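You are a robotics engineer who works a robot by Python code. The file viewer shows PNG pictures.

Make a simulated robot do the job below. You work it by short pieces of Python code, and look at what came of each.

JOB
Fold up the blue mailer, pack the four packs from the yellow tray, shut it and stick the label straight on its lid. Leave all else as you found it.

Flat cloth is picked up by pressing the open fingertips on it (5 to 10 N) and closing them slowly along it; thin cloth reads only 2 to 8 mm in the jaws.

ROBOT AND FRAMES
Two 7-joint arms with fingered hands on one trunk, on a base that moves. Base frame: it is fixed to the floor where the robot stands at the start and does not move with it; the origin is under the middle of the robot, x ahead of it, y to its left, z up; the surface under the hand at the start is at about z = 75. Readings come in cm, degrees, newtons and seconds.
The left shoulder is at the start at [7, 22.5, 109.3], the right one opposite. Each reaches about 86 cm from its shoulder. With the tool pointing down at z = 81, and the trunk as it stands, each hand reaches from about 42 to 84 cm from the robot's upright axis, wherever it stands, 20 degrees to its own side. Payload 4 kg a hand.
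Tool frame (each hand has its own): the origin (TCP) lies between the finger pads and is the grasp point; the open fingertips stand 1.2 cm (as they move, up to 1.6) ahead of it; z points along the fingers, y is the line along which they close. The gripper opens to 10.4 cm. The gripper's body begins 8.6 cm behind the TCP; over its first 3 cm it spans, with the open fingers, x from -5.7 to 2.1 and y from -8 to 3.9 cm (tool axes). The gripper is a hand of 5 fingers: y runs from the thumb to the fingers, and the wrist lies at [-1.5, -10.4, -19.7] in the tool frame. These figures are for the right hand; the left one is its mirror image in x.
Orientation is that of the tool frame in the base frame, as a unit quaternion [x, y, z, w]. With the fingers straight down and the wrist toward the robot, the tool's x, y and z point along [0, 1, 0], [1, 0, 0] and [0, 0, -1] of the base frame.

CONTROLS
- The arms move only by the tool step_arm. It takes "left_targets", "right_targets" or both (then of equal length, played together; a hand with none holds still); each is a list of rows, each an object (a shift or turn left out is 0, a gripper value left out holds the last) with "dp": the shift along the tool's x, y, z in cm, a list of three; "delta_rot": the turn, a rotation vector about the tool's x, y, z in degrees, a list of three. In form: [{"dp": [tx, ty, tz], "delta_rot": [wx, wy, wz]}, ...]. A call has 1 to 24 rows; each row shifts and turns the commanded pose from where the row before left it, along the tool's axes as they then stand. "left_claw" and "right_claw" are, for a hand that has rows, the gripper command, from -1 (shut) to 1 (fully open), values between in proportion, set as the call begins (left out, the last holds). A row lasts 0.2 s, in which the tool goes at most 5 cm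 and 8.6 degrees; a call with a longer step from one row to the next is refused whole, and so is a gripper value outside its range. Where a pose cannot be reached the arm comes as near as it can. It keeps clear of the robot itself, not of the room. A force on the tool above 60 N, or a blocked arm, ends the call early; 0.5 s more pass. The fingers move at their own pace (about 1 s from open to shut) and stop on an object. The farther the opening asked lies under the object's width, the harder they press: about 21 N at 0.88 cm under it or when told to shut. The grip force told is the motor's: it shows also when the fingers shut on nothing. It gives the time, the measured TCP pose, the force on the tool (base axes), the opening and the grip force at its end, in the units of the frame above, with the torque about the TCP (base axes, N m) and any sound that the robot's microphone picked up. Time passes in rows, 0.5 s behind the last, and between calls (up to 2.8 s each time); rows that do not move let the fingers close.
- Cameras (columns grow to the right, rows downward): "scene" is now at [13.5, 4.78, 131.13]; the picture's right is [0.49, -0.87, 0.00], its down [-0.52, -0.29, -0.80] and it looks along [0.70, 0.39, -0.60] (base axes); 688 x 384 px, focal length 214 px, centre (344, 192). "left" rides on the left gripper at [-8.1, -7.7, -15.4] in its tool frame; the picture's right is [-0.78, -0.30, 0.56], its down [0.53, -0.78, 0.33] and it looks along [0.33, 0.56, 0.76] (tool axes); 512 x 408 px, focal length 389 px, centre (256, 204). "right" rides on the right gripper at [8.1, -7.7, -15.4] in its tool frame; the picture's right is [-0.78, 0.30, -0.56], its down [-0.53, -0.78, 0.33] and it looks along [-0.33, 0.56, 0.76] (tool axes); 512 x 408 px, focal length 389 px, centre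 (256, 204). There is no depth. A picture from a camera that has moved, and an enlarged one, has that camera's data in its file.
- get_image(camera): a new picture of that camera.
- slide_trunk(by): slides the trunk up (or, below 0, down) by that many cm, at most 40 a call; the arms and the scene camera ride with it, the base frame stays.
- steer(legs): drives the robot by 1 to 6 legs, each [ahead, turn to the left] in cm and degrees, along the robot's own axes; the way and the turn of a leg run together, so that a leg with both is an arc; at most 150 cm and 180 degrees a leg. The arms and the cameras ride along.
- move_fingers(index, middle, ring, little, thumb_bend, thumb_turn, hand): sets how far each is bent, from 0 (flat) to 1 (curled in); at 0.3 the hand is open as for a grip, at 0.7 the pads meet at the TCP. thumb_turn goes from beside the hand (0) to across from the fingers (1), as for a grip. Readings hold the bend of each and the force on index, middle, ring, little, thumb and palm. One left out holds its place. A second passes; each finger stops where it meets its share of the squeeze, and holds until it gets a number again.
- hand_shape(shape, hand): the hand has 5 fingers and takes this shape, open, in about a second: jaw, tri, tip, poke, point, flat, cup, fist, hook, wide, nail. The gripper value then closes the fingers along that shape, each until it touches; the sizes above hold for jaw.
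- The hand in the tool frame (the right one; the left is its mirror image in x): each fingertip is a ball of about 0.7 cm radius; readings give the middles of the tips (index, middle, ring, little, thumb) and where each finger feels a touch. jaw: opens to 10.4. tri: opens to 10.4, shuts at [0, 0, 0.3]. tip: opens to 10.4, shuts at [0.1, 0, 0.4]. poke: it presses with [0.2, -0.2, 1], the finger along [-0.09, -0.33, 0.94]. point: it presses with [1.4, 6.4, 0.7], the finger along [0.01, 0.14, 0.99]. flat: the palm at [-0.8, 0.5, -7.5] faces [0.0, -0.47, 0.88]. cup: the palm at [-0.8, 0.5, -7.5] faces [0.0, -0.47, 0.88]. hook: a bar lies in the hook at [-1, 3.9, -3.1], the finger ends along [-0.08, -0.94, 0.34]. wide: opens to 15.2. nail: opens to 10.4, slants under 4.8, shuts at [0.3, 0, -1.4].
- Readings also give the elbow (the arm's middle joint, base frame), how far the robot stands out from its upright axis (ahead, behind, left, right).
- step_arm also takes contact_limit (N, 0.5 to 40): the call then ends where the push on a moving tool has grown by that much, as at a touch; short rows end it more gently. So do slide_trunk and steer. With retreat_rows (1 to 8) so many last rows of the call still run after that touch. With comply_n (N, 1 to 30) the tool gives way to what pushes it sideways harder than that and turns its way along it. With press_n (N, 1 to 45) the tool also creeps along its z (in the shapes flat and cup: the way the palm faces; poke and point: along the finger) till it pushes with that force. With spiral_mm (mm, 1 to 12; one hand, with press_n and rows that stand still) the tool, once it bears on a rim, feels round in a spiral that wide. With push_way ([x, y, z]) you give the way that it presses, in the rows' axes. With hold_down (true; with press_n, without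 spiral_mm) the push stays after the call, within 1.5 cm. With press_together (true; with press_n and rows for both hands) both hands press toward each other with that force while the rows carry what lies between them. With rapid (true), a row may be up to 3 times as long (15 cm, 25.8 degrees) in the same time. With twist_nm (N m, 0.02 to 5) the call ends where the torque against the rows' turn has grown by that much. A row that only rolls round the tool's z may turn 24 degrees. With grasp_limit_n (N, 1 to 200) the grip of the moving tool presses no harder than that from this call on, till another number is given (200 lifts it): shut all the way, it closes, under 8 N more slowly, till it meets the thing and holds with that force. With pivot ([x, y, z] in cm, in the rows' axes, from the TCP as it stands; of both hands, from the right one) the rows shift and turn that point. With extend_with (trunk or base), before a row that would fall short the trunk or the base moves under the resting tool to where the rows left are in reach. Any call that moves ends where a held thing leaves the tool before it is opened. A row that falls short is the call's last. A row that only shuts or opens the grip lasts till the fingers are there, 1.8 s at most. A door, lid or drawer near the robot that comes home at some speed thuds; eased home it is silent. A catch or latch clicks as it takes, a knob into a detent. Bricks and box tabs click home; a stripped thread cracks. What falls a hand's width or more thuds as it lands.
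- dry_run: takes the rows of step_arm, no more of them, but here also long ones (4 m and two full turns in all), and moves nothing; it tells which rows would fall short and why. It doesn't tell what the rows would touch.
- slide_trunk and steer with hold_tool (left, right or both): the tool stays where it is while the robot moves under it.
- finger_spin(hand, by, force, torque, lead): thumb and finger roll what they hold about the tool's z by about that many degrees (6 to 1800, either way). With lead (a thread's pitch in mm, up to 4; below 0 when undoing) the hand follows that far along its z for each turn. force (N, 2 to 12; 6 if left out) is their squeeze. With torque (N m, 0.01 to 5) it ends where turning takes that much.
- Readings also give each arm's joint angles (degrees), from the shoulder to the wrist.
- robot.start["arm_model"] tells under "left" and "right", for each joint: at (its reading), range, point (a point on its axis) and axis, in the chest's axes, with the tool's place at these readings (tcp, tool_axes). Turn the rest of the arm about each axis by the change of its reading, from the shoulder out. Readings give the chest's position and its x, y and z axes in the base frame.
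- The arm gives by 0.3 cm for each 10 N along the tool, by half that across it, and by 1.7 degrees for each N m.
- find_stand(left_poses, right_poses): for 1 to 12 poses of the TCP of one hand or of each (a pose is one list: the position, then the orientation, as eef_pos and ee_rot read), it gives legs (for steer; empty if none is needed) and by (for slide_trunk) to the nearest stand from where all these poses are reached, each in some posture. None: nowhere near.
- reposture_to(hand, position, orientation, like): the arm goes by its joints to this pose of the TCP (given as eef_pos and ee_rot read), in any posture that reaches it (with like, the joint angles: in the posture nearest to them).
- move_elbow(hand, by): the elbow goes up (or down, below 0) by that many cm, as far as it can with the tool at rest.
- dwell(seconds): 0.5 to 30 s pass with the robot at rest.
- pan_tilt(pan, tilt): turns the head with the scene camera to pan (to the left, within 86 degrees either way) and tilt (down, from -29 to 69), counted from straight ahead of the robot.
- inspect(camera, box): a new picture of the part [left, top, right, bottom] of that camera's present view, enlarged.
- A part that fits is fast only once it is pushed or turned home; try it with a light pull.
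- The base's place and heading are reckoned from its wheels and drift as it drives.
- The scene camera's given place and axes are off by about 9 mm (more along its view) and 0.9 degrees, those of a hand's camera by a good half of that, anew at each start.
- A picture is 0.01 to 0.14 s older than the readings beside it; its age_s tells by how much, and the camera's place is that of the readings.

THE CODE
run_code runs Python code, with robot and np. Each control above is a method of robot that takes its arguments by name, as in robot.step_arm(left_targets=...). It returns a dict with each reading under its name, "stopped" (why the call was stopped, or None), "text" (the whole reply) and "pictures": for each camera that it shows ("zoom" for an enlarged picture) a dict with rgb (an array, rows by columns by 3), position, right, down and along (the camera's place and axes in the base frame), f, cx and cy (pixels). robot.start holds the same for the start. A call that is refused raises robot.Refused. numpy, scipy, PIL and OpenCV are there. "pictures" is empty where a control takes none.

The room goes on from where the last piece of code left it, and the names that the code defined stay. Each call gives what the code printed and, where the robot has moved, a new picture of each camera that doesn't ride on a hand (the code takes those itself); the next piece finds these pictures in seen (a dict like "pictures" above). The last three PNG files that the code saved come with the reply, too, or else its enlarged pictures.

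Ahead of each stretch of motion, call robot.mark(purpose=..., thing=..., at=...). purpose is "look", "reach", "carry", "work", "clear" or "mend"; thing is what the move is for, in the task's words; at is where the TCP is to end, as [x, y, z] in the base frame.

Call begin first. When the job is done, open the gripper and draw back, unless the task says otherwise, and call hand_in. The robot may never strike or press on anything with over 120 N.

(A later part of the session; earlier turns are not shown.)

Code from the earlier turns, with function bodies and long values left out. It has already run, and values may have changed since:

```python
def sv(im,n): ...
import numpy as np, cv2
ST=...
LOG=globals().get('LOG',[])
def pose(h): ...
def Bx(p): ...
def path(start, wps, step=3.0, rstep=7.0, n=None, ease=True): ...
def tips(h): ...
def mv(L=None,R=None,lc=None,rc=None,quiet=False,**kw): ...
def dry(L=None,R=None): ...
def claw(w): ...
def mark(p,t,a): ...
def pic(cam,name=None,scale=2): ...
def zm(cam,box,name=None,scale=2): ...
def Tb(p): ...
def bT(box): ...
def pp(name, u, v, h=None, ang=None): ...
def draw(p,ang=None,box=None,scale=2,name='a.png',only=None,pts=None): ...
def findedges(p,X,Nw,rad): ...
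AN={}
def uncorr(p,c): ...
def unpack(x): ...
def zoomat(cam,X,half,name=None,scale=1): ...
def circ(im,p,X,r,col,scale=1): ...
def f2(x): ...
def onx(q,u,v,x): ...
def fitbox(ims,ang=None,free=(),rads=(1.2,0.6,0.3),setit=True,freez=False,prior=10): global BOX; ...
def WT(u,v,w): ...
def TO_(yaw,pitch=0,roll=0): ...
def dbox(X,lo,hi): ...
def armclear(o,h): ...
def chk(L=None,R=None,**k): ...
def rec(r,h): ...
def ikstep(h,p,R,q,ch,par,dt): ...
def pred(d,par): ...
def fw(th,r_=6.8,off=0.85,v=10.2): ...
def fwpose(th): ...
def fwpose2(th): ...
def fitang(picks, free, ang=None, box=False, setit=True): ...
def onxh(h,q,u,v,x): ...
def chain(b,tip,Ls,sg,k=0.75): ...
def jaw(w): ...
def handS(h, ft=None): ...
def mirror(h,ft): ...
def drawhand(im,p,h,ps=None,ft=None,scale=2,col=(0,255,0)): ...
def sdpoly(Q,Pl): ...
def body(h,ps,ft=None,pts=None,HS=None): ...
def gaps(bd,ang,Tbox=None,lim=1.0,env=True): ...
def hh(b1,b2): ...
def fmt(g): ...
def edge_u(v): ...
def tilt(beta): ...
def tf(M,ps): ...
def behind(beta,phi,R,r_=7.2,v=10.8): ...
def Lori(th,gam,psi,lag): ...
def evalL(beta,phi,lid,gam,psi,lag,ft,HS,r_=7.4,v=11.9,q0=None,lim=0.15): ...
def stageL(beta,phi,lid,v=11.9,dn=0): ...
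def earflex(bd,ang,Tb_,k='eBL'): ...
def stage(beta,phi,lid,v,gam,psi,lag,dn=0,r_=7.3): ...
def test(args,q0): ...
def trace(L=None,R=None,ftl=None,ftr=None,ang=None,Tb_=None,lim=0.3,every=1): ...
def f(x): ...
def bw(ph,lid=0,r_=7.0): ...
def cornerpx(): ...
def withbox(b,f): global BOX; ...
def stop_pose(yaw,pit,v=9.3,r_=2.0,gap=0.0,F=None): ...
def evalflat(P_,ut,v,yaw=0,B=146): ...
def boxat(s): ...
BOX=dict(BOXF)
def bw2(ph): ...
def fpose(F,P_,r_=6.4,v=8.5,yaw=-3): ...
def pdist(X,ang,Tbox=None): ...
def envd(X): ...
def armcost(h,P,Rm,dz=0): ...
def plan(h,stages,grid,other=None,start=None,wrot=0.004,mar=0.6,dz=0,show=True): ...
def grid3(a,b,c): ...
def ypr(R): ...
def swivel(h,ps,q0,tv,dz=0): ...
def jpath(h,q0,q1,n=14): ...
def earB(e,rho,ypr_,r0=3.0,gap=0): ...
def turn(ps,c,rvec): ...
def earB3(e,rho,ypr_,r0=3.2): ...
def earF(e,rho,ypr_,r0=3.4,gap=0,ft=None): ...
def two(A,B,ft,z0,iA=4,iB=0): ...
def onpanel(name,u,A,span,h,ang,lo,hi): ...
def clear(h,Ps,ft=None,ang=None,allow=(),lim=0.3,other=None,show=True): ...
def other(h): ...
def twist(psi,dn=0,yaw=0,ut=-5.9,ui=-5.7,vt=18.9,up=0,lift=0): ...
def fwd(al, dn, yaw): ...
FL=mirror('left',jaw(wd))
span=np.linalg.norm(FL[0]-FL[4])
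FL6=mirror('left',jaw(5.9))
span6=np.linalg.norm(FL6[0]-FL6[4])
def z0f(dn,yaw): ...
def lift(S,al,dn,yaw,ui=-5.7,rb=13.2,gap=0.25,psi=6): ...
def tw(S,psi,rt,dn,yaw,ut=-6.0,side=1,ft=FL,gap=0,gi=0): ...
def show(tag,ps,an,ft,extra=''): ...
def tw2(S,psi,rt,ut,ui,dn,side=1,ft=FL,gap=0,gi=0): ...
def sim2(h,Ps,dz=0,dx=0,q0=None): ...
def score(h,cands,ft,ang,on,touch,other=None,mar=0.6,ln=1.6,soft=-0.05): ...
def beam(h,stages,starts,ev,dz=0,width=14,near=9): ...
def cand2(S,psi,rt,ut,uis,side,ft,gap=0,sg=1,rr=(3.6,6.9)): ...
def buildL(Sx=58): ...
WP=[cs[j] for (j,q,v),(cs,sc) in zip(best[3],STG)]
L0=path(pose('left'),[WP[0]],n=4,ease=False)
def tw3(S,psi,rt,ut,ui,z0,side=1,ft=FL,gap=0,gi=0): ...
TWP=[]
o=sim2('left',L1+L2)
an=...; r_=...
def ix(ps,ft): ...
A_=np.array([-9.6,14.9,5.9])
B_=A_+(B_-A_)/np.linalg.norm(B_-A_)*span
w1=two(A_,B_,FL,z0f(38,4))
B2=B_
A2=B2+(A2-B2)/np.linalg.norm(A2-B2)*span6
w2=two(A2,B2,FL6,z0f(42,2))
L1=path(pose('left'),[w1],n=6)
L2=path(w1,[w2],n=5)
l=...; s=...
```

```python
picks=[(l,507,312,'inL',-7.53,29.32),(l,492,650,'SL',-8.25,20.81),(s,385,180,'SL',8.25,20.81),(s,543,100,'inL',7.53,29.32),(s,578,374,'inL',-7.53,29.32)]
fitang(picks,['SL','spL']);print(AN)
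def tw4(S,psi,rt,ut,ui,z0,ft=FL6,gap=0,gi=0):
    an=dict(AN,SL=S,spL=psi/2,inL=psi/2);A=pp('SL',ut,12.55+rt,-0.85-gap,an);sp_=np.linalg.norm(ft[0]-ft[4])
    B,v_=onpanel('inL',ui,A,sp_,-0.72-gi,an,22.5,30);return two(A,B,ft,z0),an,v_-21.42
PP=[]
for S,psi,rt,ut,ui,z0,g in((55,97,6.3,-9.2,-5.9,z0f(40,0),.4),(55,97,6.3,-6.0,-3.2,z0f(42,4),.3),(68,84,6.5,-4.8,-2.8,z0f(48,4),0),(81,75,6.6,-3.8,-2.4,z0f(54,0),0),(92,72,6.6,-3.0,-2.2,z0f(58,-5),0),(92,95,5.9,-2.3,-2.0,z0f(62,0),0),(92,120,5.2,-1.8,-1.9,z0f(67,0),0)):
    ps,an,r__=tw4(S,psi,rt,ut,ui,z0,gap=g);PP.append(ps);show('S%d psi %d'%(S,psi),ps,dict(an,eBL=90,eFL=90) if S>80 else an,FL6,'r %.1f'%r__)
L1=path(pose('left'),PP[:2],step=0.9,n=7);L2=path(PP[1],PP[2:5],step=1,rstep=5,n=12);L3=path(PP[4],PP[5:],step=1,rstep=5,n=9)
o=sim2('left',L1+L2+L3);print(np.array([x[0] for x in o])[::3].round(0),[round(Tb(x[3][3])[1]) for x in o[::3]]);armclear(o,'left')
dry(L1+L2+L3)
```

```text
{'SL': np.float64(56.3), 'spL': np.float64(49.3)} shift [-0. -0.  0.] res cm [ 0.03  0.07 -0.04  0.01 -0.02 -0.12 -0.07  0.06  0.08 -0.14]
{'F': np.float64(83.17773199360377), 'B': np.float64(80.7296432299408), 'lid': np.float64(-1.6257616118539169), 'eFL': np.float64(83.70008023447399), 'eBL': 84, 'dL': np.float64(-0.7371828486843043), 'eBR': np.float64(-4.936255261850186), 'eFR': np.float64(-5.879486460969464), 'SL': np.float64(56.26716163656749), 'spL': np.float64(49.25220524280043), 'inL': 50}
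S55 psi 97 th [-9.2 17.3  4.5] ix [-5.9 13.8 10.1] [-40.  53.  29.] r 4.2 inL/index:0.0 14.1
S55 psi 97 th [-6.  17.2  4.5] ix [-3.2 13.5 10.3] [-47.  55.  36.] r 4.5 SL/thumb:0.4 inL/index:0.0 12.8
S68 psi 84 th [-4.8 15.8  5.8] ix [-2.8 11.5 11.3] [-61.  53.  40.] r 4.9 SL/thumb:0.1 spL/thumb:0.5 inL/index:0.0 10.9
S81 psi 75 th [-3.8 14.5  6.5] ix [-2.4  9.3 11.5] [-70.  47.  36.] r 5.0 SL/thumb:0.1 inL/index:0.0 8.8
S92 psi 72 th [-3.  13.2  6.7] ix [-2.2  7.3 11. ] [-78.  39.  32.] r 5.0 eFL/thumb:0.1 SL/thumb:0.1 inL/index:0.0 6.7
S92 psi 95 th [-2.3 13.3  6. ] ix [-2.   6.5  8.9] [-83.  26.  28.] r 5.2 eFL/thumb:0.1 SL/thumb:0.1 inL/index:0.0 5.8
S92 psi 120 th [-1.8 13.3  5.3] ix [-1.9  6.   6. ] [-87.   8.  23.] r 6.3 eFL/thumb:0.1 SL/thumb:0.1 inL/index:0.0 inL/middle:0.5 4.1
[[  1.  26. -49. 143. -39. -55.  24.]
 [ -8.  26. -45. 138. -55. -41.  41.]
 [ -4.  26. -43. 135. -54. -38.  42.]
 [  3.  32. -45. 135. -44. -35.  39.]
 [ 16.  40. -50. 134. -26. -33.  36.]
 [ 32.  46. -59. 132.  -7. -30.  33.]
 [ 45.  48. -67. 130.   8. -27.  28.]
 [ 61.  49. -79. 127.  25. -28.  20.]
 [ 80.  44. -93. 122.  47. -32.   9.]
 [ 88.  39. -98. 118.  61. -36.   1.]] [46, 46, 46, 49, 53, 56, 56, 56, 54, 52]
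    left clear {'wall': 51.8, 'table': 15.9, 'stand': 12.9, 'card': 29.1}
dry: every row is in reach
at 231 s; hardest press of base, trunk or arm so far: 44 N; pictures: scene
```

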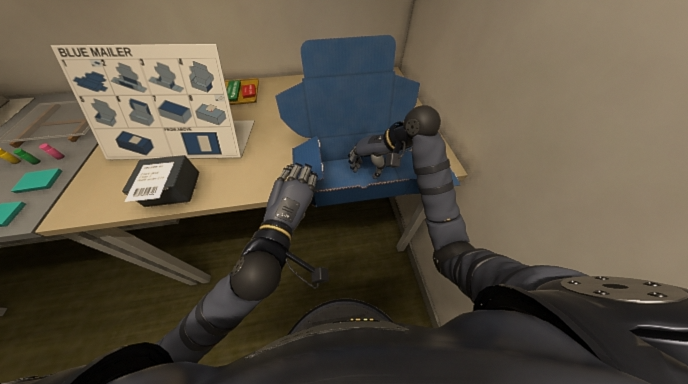

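```python
mark('work','blue mailer: push the left side wall upright',L2[-1][0])
r=mv(L1)
if not r['stopped'] and max(ST['left_finger forces'])<5: r=mv(L2)
print(Bx(tips('left')).round(2),Tb(ST['left_elbow']))
AN.update(SL=91,spL=36,inL=36,eFL=90,eBL=90)
s=zm('scene',[260,120,420,240]);l=pic('left');r_=pic('right')
draw(s,name='a.png');draw(l,name='b.png');draw(r_,name='c.png');
```

```text
clock: 232.6 | left_touch: [[-0.99, 3.36, 0.67], -, -, -, [-0.3, -3.36, -0.27]] | right_still pressing with: 22 | right_touch: [[0.99, 3.07, 1.23], -, -, -, [0.12, -3.32, 1.25]] | left joints allow a turn about the tool's z of: [270.0, -50.0] | hardest press of base, trunk or arm so far: 44 N | stops so far: 1  
  left box [-5.   15.67  7.68] F [-1.3  1.3  0.7] M [-0.02, -0.05, 0.0] w 6.25 ff [1.2, 0.0, 0.0, 0.1, 1.5, 0.0] elb [-7.27, 47.14, 73.7] q [-3.8, 26.1, -43.3, 134.6, -53.9, -37.8, 41.8]
clock: 235.7 | left_touch: [[-0.87, 3.27, 1.24], -, -, -, [-0.42, -3.12, 0.52]] | right_still pressing with: 22 | right_touch: [-, -, -, -, [0.19, -3.33, 1.16]] | left joints allow a turn about the tool's z of: [160.0, -90.0] | hardest press of base, trunk or arm so far: 44 N | stops so far: 1  
  left box [-2.62 10.65  9.38] F [-1.6  2.7  2.1] M [0.01, 0.03, -0.01] w 4.98 ff [1.7, 0.0, 0.1, 0.1, 2.3, 0.0] elb [9.18, 59.14, 87.71] q [43.9, 47.9, -66.1, 129.9, 7.6, -28.0, 27.3]
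[[-2.22  7.86 10.78]
 [-1.04  8.66 11.51]
 [-0.1  10.06 12.14]
 [ 0.34 11.15 13.78]
 [-3.02 13.21  7.01]] [-46.55  56.71  12.82]
at 236 s; hardest press of base, trunk or arm so far: 44 N; pictures: scene, a.png, b.png, c.png
```

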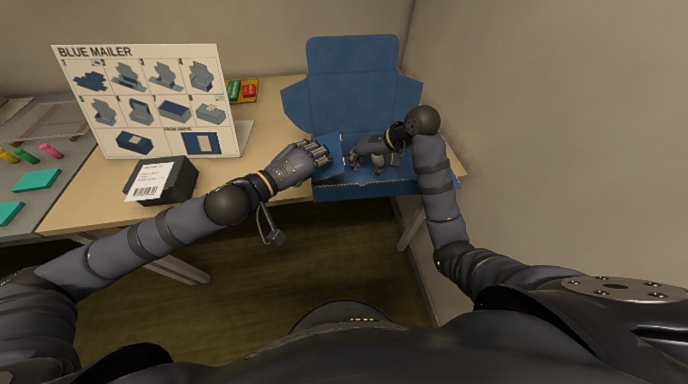

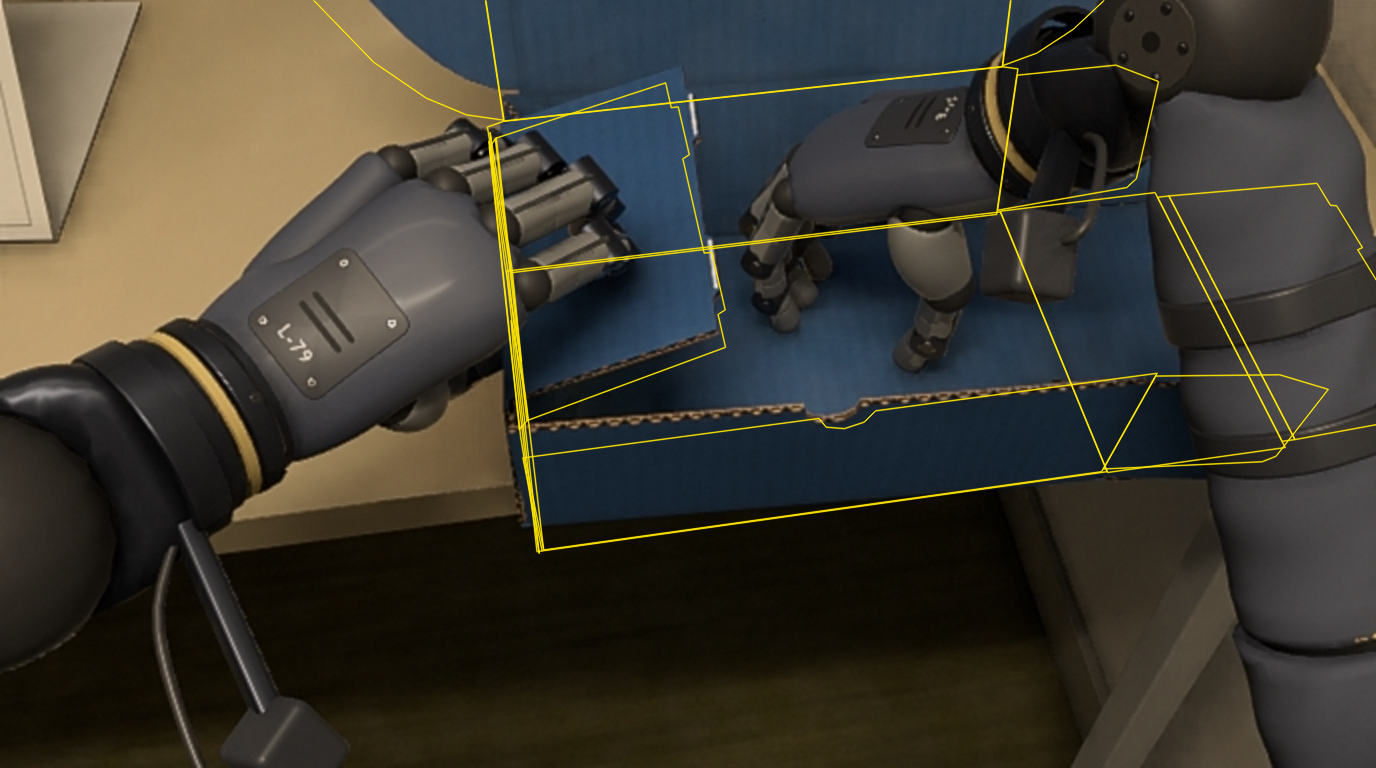

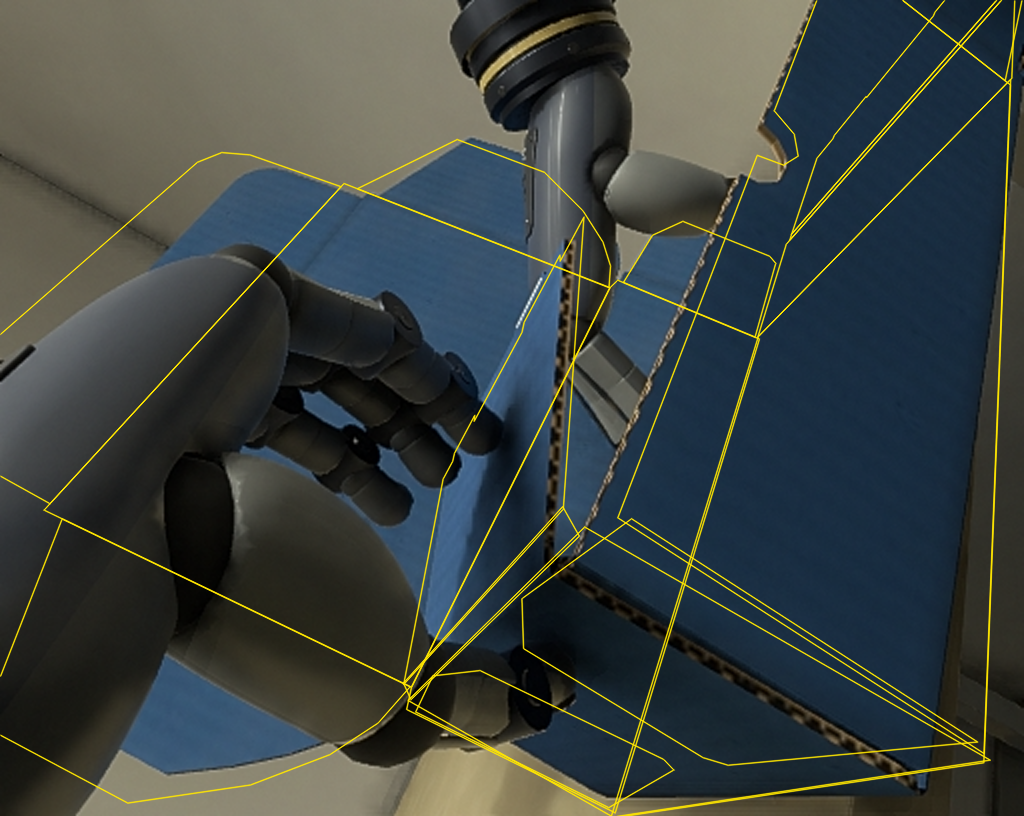

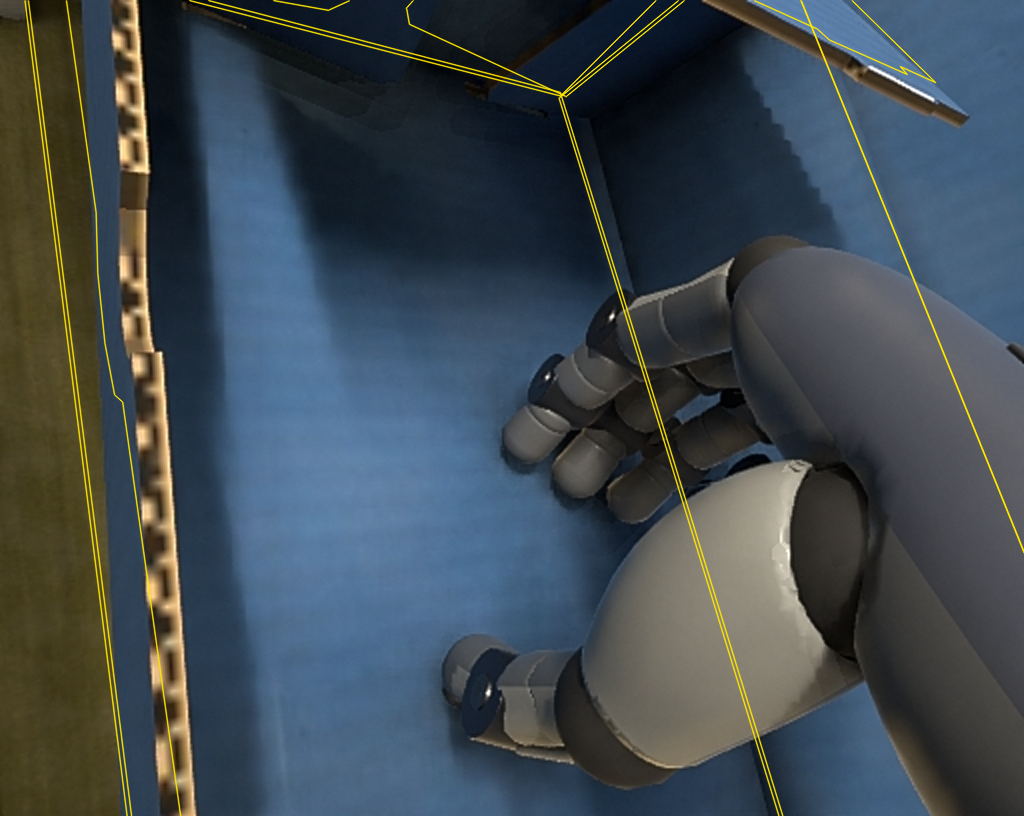

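```python
picks=[(l,922,790,'SL',-8.25,12.55),(l,566,568,'SL',-8.25,20.81),(l,568,243,'inL',-7.53,29.32),(s,681,67,'inL',7.53,29.32),(s,718,329,'inL',-7.53,29.32),(s,524,524,'SL',-8.25,12.55),(s,517,92,'lid',16.55,11.57),(s,832,417,'F',-15.2,0),(r_,161,353,'F',-16.22,-1.1),(r_,965,121,'inL',7.53,29.32),(l,739,178,'F',-16.22,1.1),(s,1195,478,'F',-8.2,-15)]
fitang(picks[:-1],['SL','spL','F','B'],box=True);print(BOX,Tb(BOX['c']))
z=zm('right',[60,0,400,120]);im=np.clip((np.array(z['rgb']).astype(float)/255)**0.5*255,0,255).astype(np.uint8);z['rgb']=im;draw(z,name='c.png',only=['base','eFL','eBL'])
z2=zm('left',[200,200,480,408]);z2['rgb']=np.clip((np.array(z2['rgb']).astype(float)/255)**0.5*255,0,255).astype(np.uint8);sv(cv2.resize(z2['rgb'],None,fx=2,fy=2),'b.png')
draw(s,name='a.png');
```

```text
{'SL': np.float64(92.7), 'spL': np.float64(34.9), 'F': np.float64(82.3), 'B': np.float64(76.3)} shift [ 0.7  -0.03 -3.45] res cm [ 0.12  0.06 -0.25 -0.08  0.02  0.08  0.01  0.01  0.03 -0.03  0.07  0.09  0.    0.   -0.06  0.09  0.02  0.1   0.06  0.02  0.07  0.13]
{'c': array([41.13,  5.01, 74.89]), 'yaw': np.float64(2.8695285142900175)} [-20.04  -0.29   0.  ]
at 236 s; hardest press of base, trunk or arm so far: 44 N; pictures: c.png, b.png, a.png
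```

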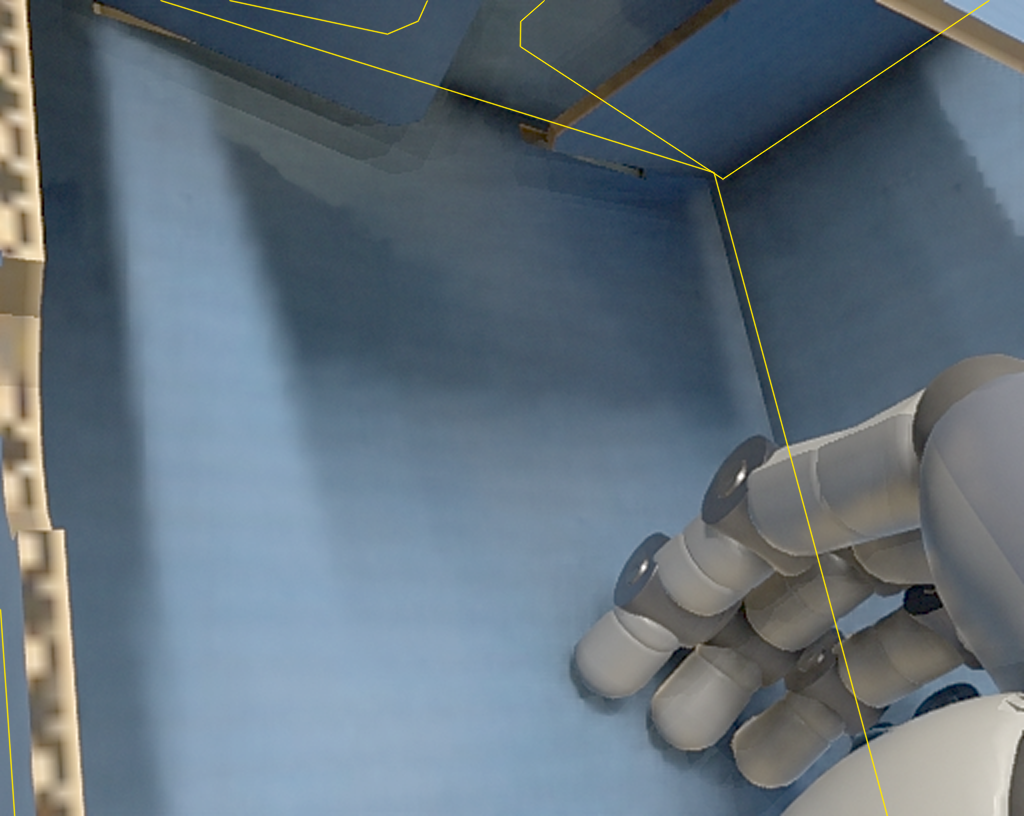

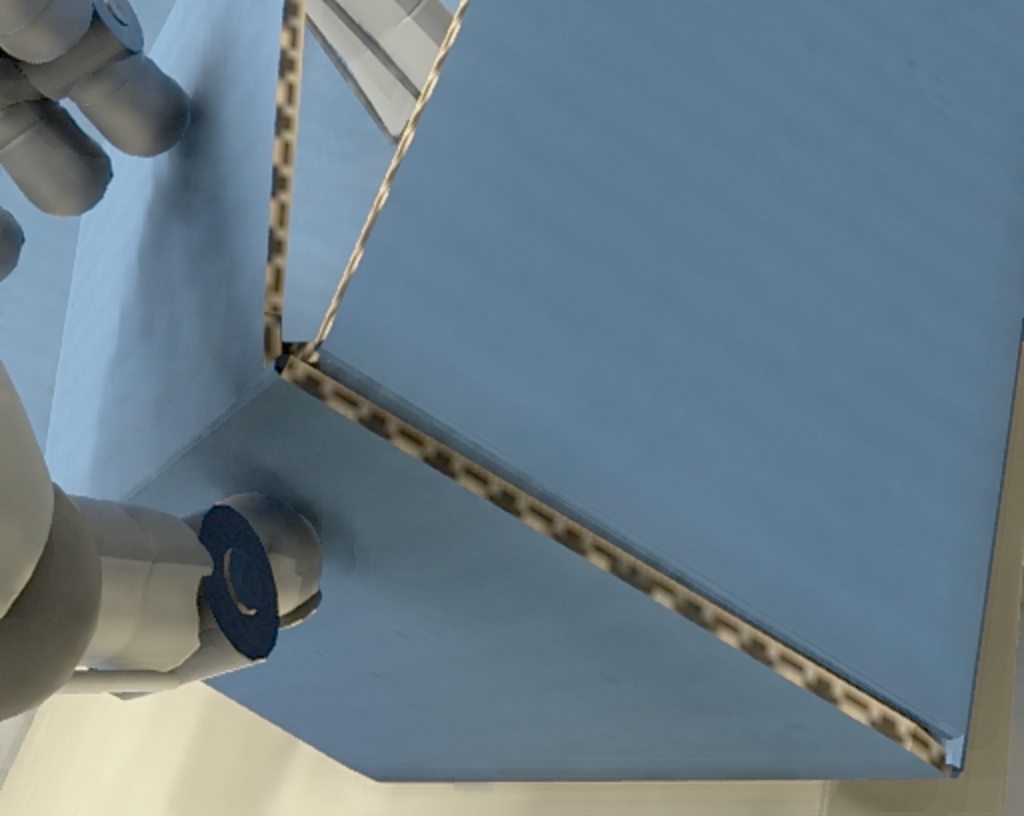

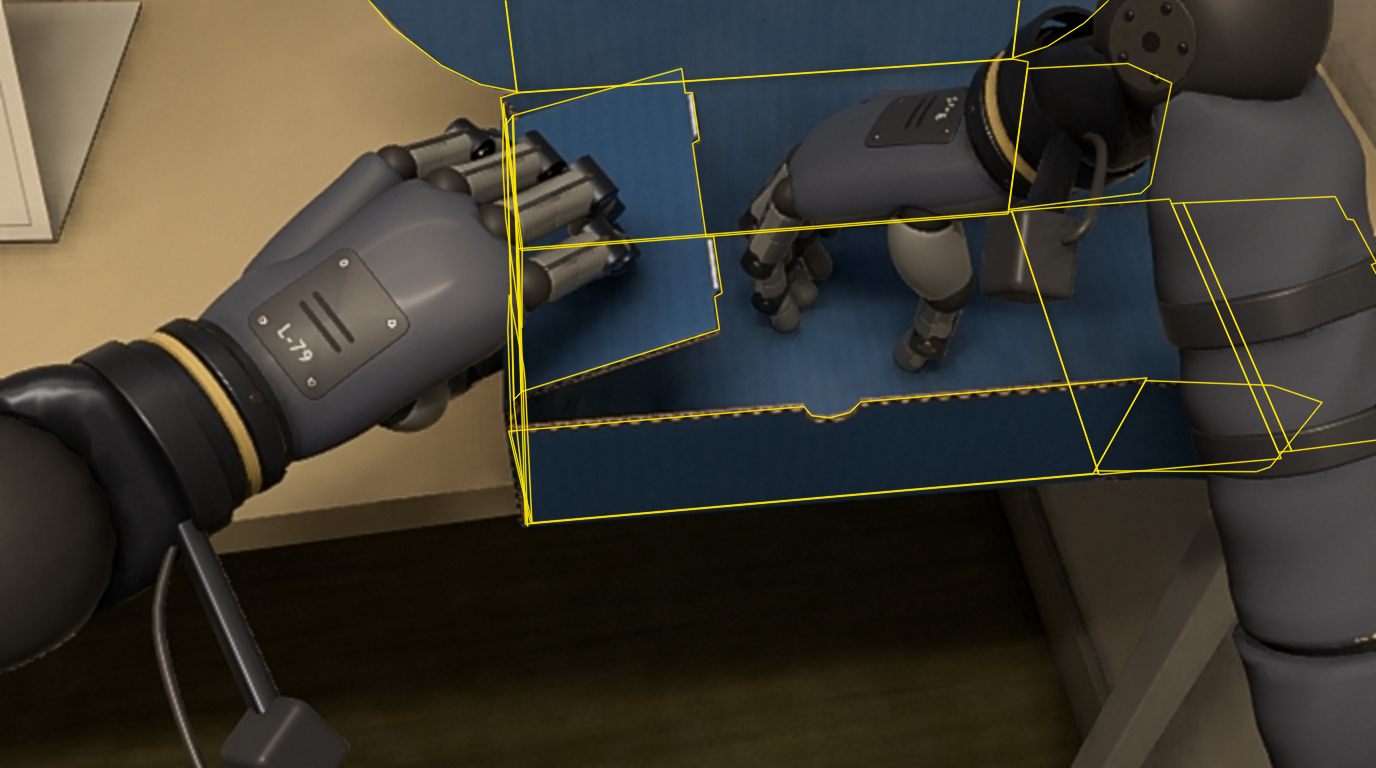

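```python
ftc=np.array(ST['left_fingertips']);print(ftc,Bx(tips('left')).round(2))
bH=other('right')
def tw5(S,psi,rt,ut,ui,z0,ft,gap=0):
    an=dict(AN,SL=S,spL=min(psi,105),inL=max(psi-105,0));A=pp('SL',ut,12.55+rt,-0.85-gap,an);sp_=np.linalg.norm(ft[0]-ft[4])
    B,v_=onpanel('inL',ui,A,sp_,-0.72,an,22.5,30);return two(A,B,ft,z0),an,v_-21.42
PP=[]
for S,psi,rt,ut,ui,z0 in((91,84,6.5,-3.3,-2.7,z0f(59,-3)),(90.5,100,5.9,-3.1,-2.7,z0f(63,0)),(90.5,118,5.3,-2.9,-2.7,z0f(68,0)),(90.5,136,4.3,-2.7,-2.6,z0f(72,0))):
    ps,an,r__=tw5(S,psi,rt,ut,ui,z0,ftc);PP.append(ps);show('S%d psi %d'%(S,psi),ps,an,ftc,'r %.1f'%r__)
L3=path(pose('left'),PP,step=0.7,rstep=4,n=15)
o=sim2('left',L3);print(np.array([x[0] for x in o])[::3].round(0),[Tb(x[3][3]).round(0).tolist() for x in o[::3]]);armclear(o,'left')
if dry(L3):
    mark('work','blue mailer: roll the left inner wall down',L3[-1][0])
    r=mv(L3,contact_limit=14)
    print(Bx(tips('left')).round(2),Tb(ST['left_elbow']))
    AN.update(SL=90.5,spL=105,inL=31)
    s=zm('scene',[260,120,420,240]);l=pic('left');r_=pic('right')
    draw(s,name='a.png');draw(l,name='b.png');draw(r_,name='c.png');
```

```text
[[-0.52  3.07  0.47]
 [ 1.07  3.11  0.4 ]
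 [ 2.75  2.6   0.  ]
 [ 4.31  2.87 -1.26]
 [ 0.01 -3.5   0.28]] [[-3.39  7.78 10.78]
 [-2.26  8.65 11.51]
 [-1.41 10.1  12.14]
 [-1.03 11.22 13.78]
 [-4.51 13.07  7.01]]
S91 psi 84 th [-3.3 13.4  6.6] ix [-2.7  7.5  9.6] [-81.  31.  31.] r 4.4 eFL/thumb:0.2 SL/thumb:0.1 inL/index:0.0 6.8
S90 psi 100 th [-3.1 13.4  6. ] ix [-2.7  7.2  8.2] [-83.  23.  27.] r 4.6 eFL/thumb:0.3 SL/thumb:0.1 inL/index:0.0 5.9
S90 psi 118 th [-2.9 13.4  5.4] ix [-2.7  6.9  6.4] [-85.  12.  21.] r 5.2 eFL/thumb:0.3 SL/thumb:0.1 inL/index:0.0 inL/middle:0.5 4.9
S90 psi 136 th [-2.7 13.4  4.4] ix [-2.6  6.9  4. ] [-85.  -0.  18.] r 6.5 eFL/thumb:0.3 SL/thumb:0.1 spL/thumb:0.4 inL/index:0.0 inL/middle:0.4 inL/ring:0.5 3.8
[[  46.   48.  -68.  129.   10.  -28.   26.]
 [  62.   49.  -80.  125.   26.  -24.   18.]
 [  79.   47.  -94.  121.   45.  -24.    9.]
 [  90.   41. -103.  117.   63.  -26.   -0.]
 [  96.   35. -107.  113.   73.  -33.   -6.]] [[-46.0, 56.0, 13.0], [-43.0, 57.0, 19.0], [-40.0, 56.0, 24.0], [-38.0, 53.0, 29.0], [-36.0, 50.0, 31.0]]
    left clear {'wall': 49.9, 'table': 15.7, 'stand': 12.5, 'card': 28.0}
dry: every row is in reach
clock: 237.4 | left_touch: [[-1.0, 4.05, 1.18], -, -, -, -] | right_still pressing with: 22 | right_touch: [-, -, -, -, [0.33, -3.39, 1.21]] | left joints allow a turn about the tool's z of: [150.0, -120.0] | hardest press of base, trunk or arm so far: 44 N | stops so far: 1 | stopped in row 7 (left hand): the held thing left the tool; the commanded pose is now the measured one | STOP: stopped in row 7 (left hand): the held thing left the tool; the commanded pose is now the measured one
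  left box [-3.14 10.6   8.75] F [-0.2  1.1  1.4] M [-0.08, -0.01, -0.01] w 5.93 ff [2.4, 0.0, 0.0, 0.1, 0.1, 0.0] elb [13.04, 59.5, 94.99] q [66.7, 49.6, -83.5, 124.7, 31.0, -22.9, 15.4]
[[-2.94  7.07 10.03]
 [-1.58  7.73 10.69]
 [-0.42  8.37 11.73]
 [ 0.08  9.03 13.46]
 [-3.43 13.63  6.75]] [-42.68  56.69  20.1 ]
at 237 s; hardest press of base, trunk or arm so far: 44 N; pictures: scene, a.png, b.png, c.png
```

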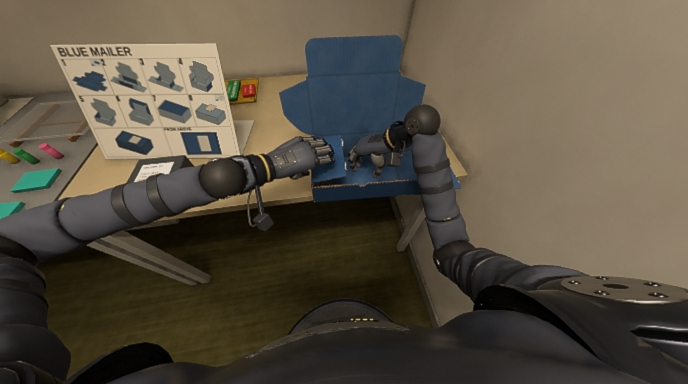

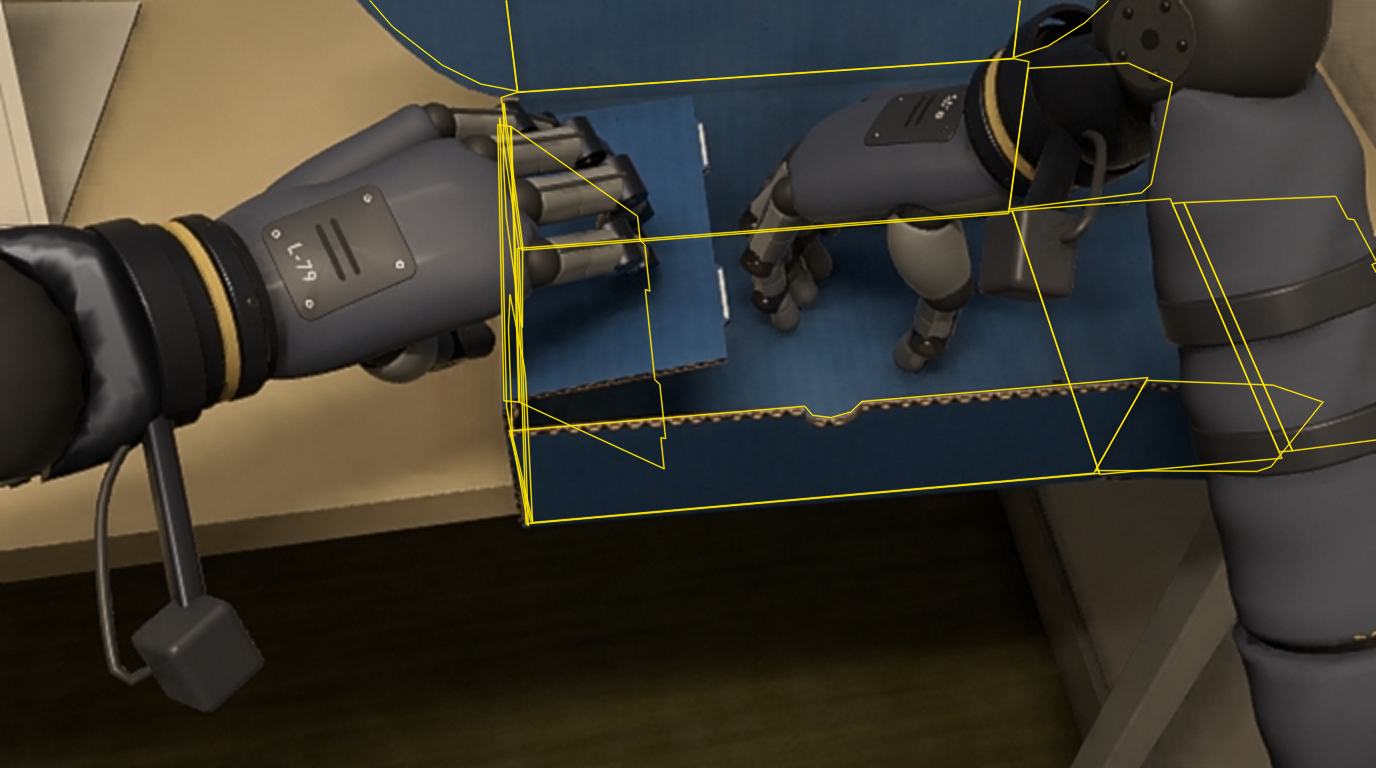

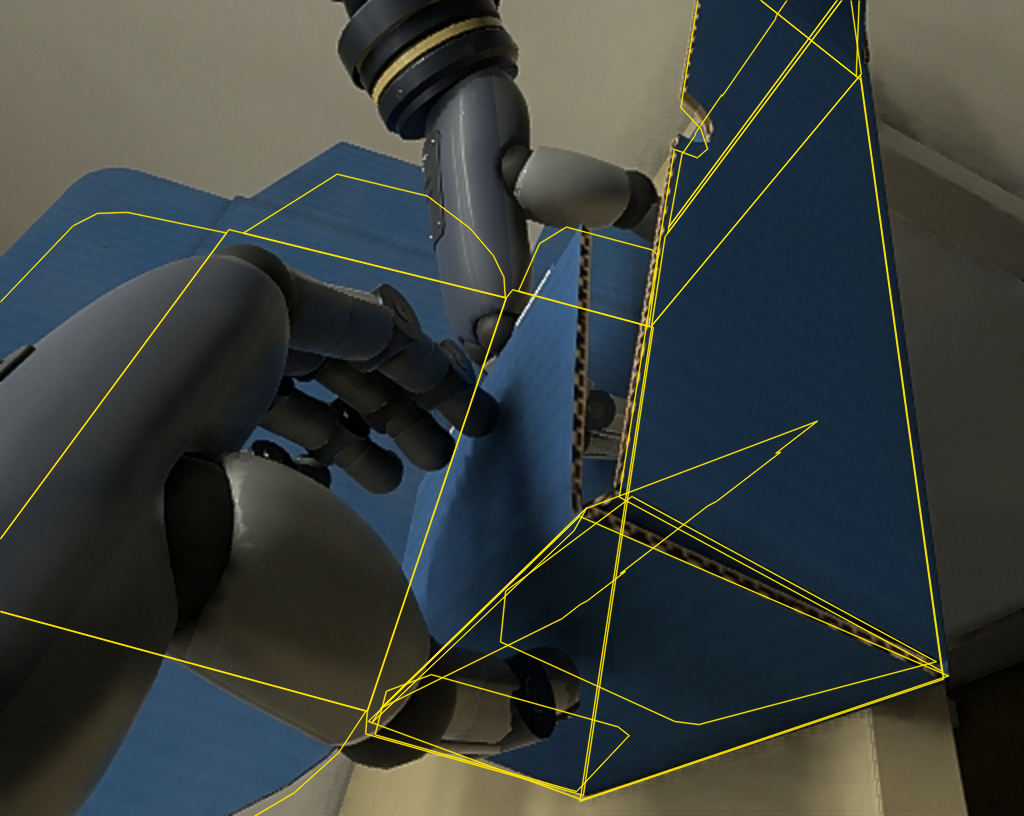

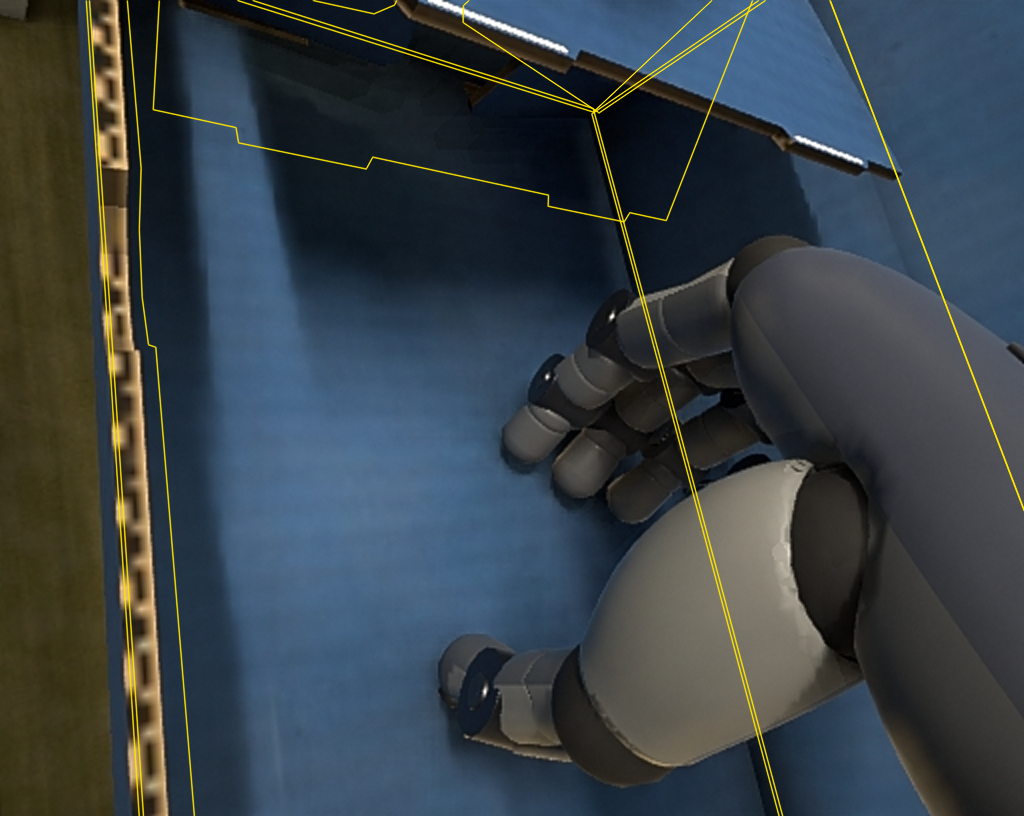

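```python
ftc=np.array(ST['left_fingertips'])
PP=[]
for S,psi,rt,ut,ui,z0 in((90.5,100,5.8,-3.1,-2.7,z0f(63,0)),(90.5,118,5.2,-2.9,-2.7,z0f(68,0)),(90.5,130,4.6,-2.7,-2.6,z0f(72,0))):
    ps,an,r__=tw5(S,psi,rt,ut,ui,z0,ftc,gap=0.3);PP.append(ps);show('S%d psi %d'%(S,psi),ps,an,ftc,'r %.1f'%r__)
L3=path(pose('left'),PP,step=0.7,rstep=4,n=11)
if dry(L3):
    r=mv(L3,contact_limit=14)
    print(Bx(tips('left')).round(2),Tb(ST['left_elbow']))
    AN.update(SL=90.5,spL=105,inL=25)
    s=zm('scene',[260,120,420,240]);l=pic('left');r_=pic('right')
    draw(s,name='a.png');draw(l,name='b.png');draw(r_,name='c.png');
```

```text
S90 psi 100 th [-3.1 13.7  5.9] ix [-2.7  6.7  8.1] [-83.  20.  27.] r 5.1 eFL/thumb:0.6 SL/thumb:0.4 inL/index:0.0 inL/middle:0.6 5.5
S90 psi 118 th [-2.9 13.7  5.3] ix [-2.7  6.4  6.1] [-85.   8.  22.] r 5.8 eFL/thumb:0.6 SL/thumb:0.4 inL/index:0.0 inL/middle:0.4 4.4
S90 psi 130 th [-2.7 13.7  4.7] ix [-2.6  6.4  4.5] [-85.   1.  18.] r 6.5 eFL/thumb:0.6 SL/thumb:0.4 inL/index:0.0 inL/middle:0.3 3.5
dry: every row is in reach
clock: 239.1 | left_touch: [[-0.98, 3.92, 1.16], -, -, -, -] | right_still pressing with: 22 | right_touch: [[0.96, 3.18, 1.24], -, -, -, [0.48, -3.33, 1.15]] | left joints allow a turn about the tool's z of: [10.0, -130.0] | hardest press of base, trunk or arm so far: 44 N | stops so far: 1 | stopped in row 6 (left hand): the force on the tool changed by as much as was asked; the commanded pose now lies on the row's line, as far along as the tool got | STOP: stopped in row 6 (left hand): the force on the tool changed by as much as was asked; the commanded pose now lies on the row's line, as far along as the tool got
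  left box [-2.91 10.07  8.19] F [1.9 0.4 2.9] M [-0.13, 0.0, 0.08] w 5.93 ff [4.2, 0.0, 0.0, 0.0, 0.0, 0.0] elb [16.27, 58.93, 99.56] q [79.8, 46.3, -93.3, 121.8, 46.5, -25.7, 8.0]
[[-2.88  6.34  8.91]
 [-1.38  6.91  9.64]
 [-0.12  7.36 10.66]
 [ 0.64  7.95 12.38]
 [-3.19 13.35  6.62]] [-39.52  55.81  24.67]
at 239 s; hardest press of base, trunk or arm so far: 44 N; pictures: scene, a.png, b.png, c.png
```

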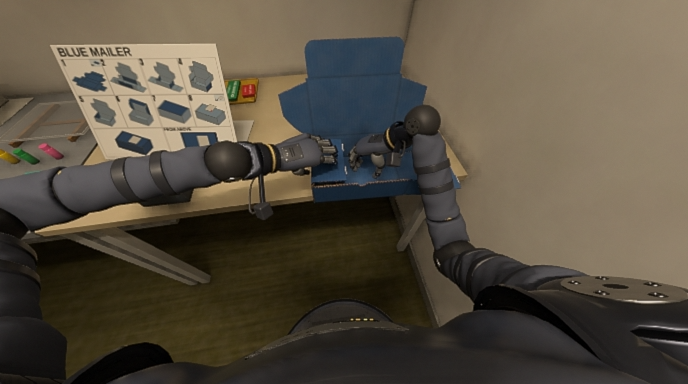

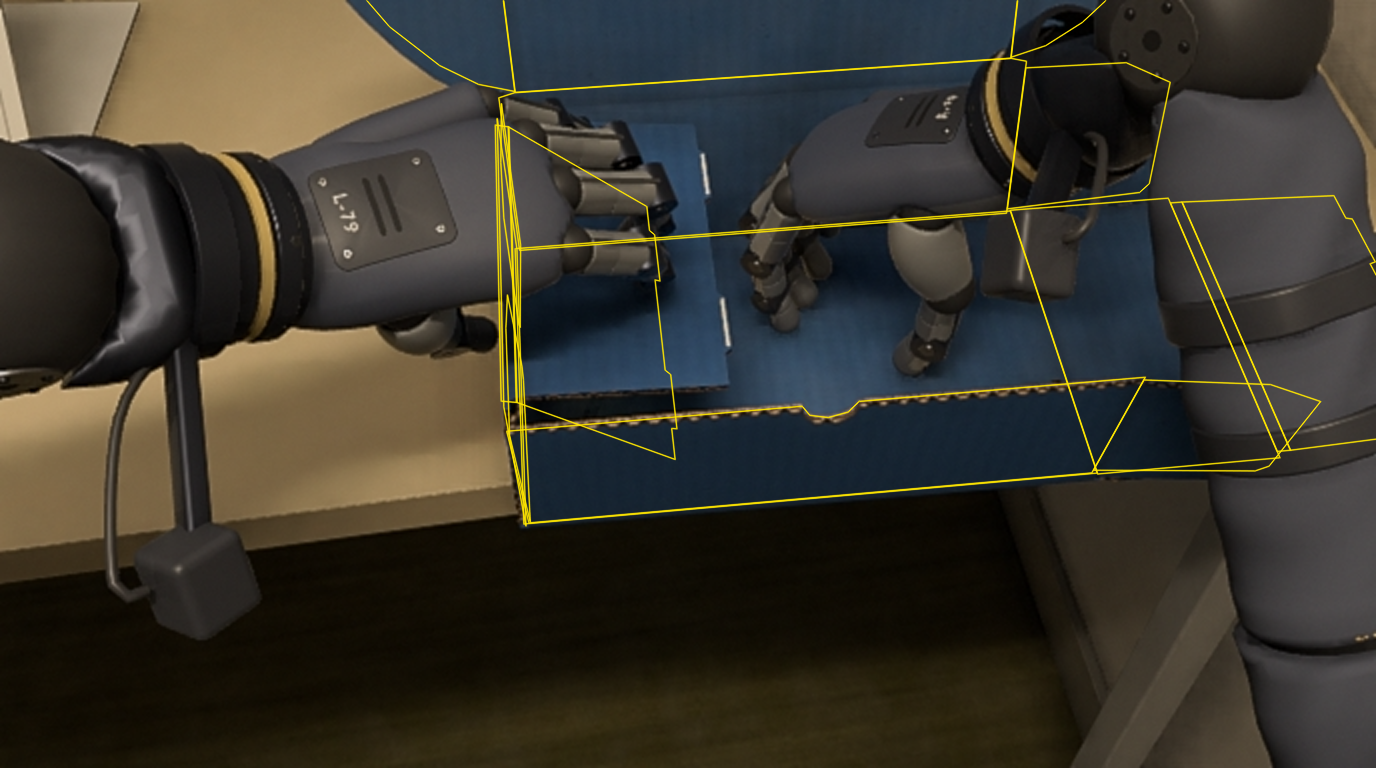

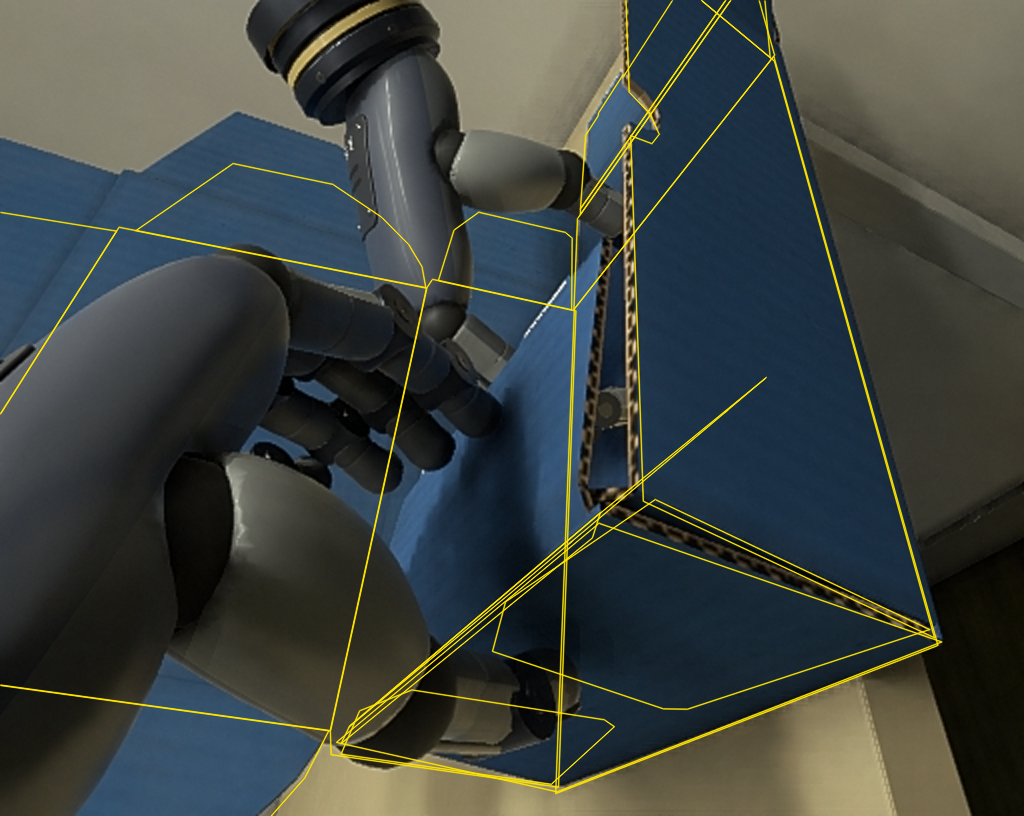

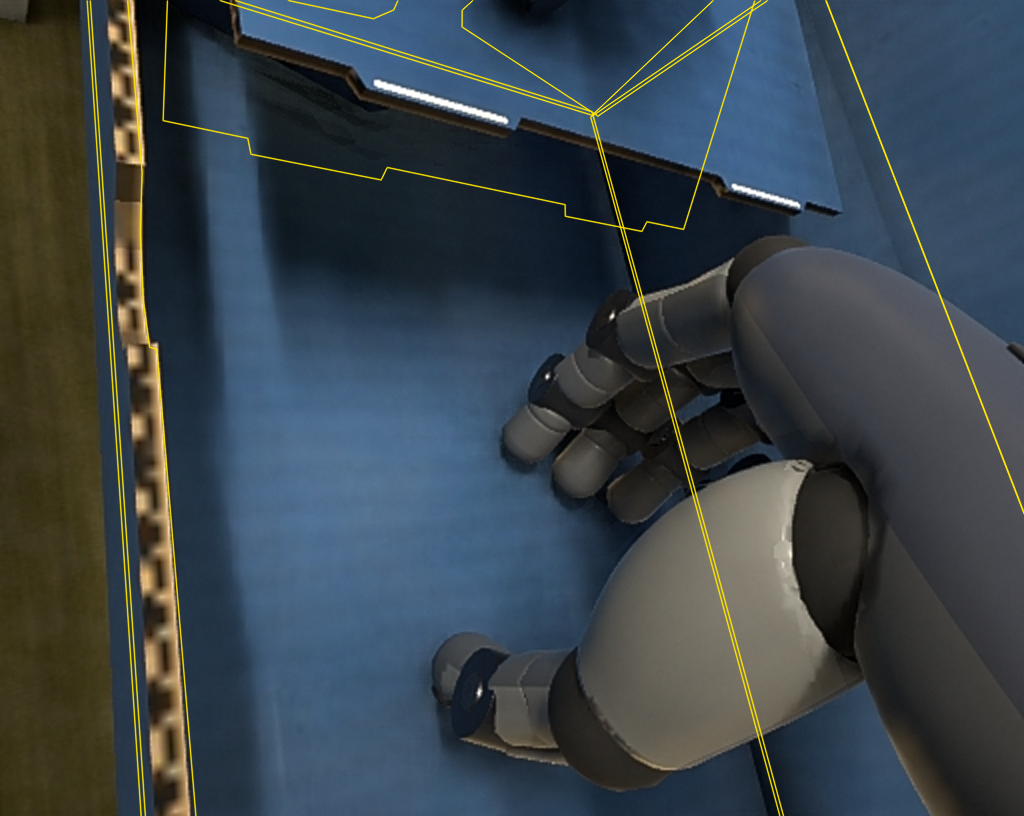

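```python
def zb(cam,box,name,g=0.45,only=None,ang=None):
    z=zm(cam,box);z['rgb']=np.clip((np.array(z['rgb']).astype(float)/255)**g*255,0,255).astype(np.uint8)
    if only: draw(z,ang,name=name,only=only)
    else: sv(cv2.resize(z['rgb'],None,fx=2,fy=2,interpolation=cv2.INTER_CUBIC),name)
    return z
z1=zb('right',[70,0,330,110],'c.png',0.35);z2=zb('left',[250,190,420,330],'b.png');z3=zb('scene',[300,125,380,205],'a.png',0.6)
print(LOG[-1]['text'][:1500])
```

```text
clock: 239.1
left_eef_pos: [37.72, 14.92, 83.08]
left_ee_rot: [0.949, 0.123, 0.242, 0.159]
left_ft_force: [1.9, 0.5, 2.9]
left_moment: [-0.13, 0.0, 0.08]
left_gripper_width: 5.93
left_finger_force: 0.0
left_shape: jaw
left_bend: [0.47, 0.47, 0.47, 0.47, 0.47, 1.0]
left_finger forces: [4.2, 0.0, 0.0, 0.0, 0.0, 0.0]
left_fingertips: [[-0.67, 3.72, 0.42], [1.09, 3.62, 0.39], [2.73, 3.71, 0.03], [4.27, 3.87, -1.19], [-0.02, -3.63, 0.3]]
left_touch: [[-0.98, 3.92, 1.16], -, -, -, -]
left_joint angles: [79.8, 46.3, -93.3, 121.8, 46.5, -25.7, 8.0]
left_elbow: [16.27, 58.93, 99.56]
right_eef_pos: [41.32, 2.28, 76.59]
right_ee_rot: [0.273, 0.962, 0.003, 0.007]
right_ft_force: [7.5, 0.0, 22.1]
right_still pressing with: 22
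right_moment: [-0.54, 0.35, 0.24]
right_gripper_width: 4.72
right_finger_force: 0.1
right_shape: jaw
right_bend: [0.52, 0.53, 0.53, 0.52, 0.52, 0.99]
right_finger forces: [0.8, 0.0, 0.1, 0.0, 21.1, 0.0]
right_fingertips: [[0.67, 3.03, 0.4], [-1.08, 2.98, 0.36], [-2.86, 2.94, 0.05], [-4.25, 3.29, -1.22], [0.11, -3.2, 0.35]]
right_touch: [[0.96, 3.18, 1.24], -, -, -, [0.48, -3.33, 1.15]]
right_joint angles: [26.3, 10.8, -8.4, 110.5, 40.4, -101.6, -26.8]
right_elbow: [14.76, -15.54, 75.81]
left joints allow a turn about the tool's z of: [10.0, -130.0]
trunk travel left (down, up): [-53.6, 40.4]
robot x, y, heading: [-10.84, 10.85, 5.0]
stands out: [58.1, 27.0, 51.5, 34.3]
chest position: [-11.1, 11.09, 104.1]
chest axes: [[0.9964, 0.0845, 0.0015], [-0.0845, 0.9964, -0.0
at 239 s; hardest press of base, trunk or arm so far: 44 N; pictures: c.png, b.png, a.png
```

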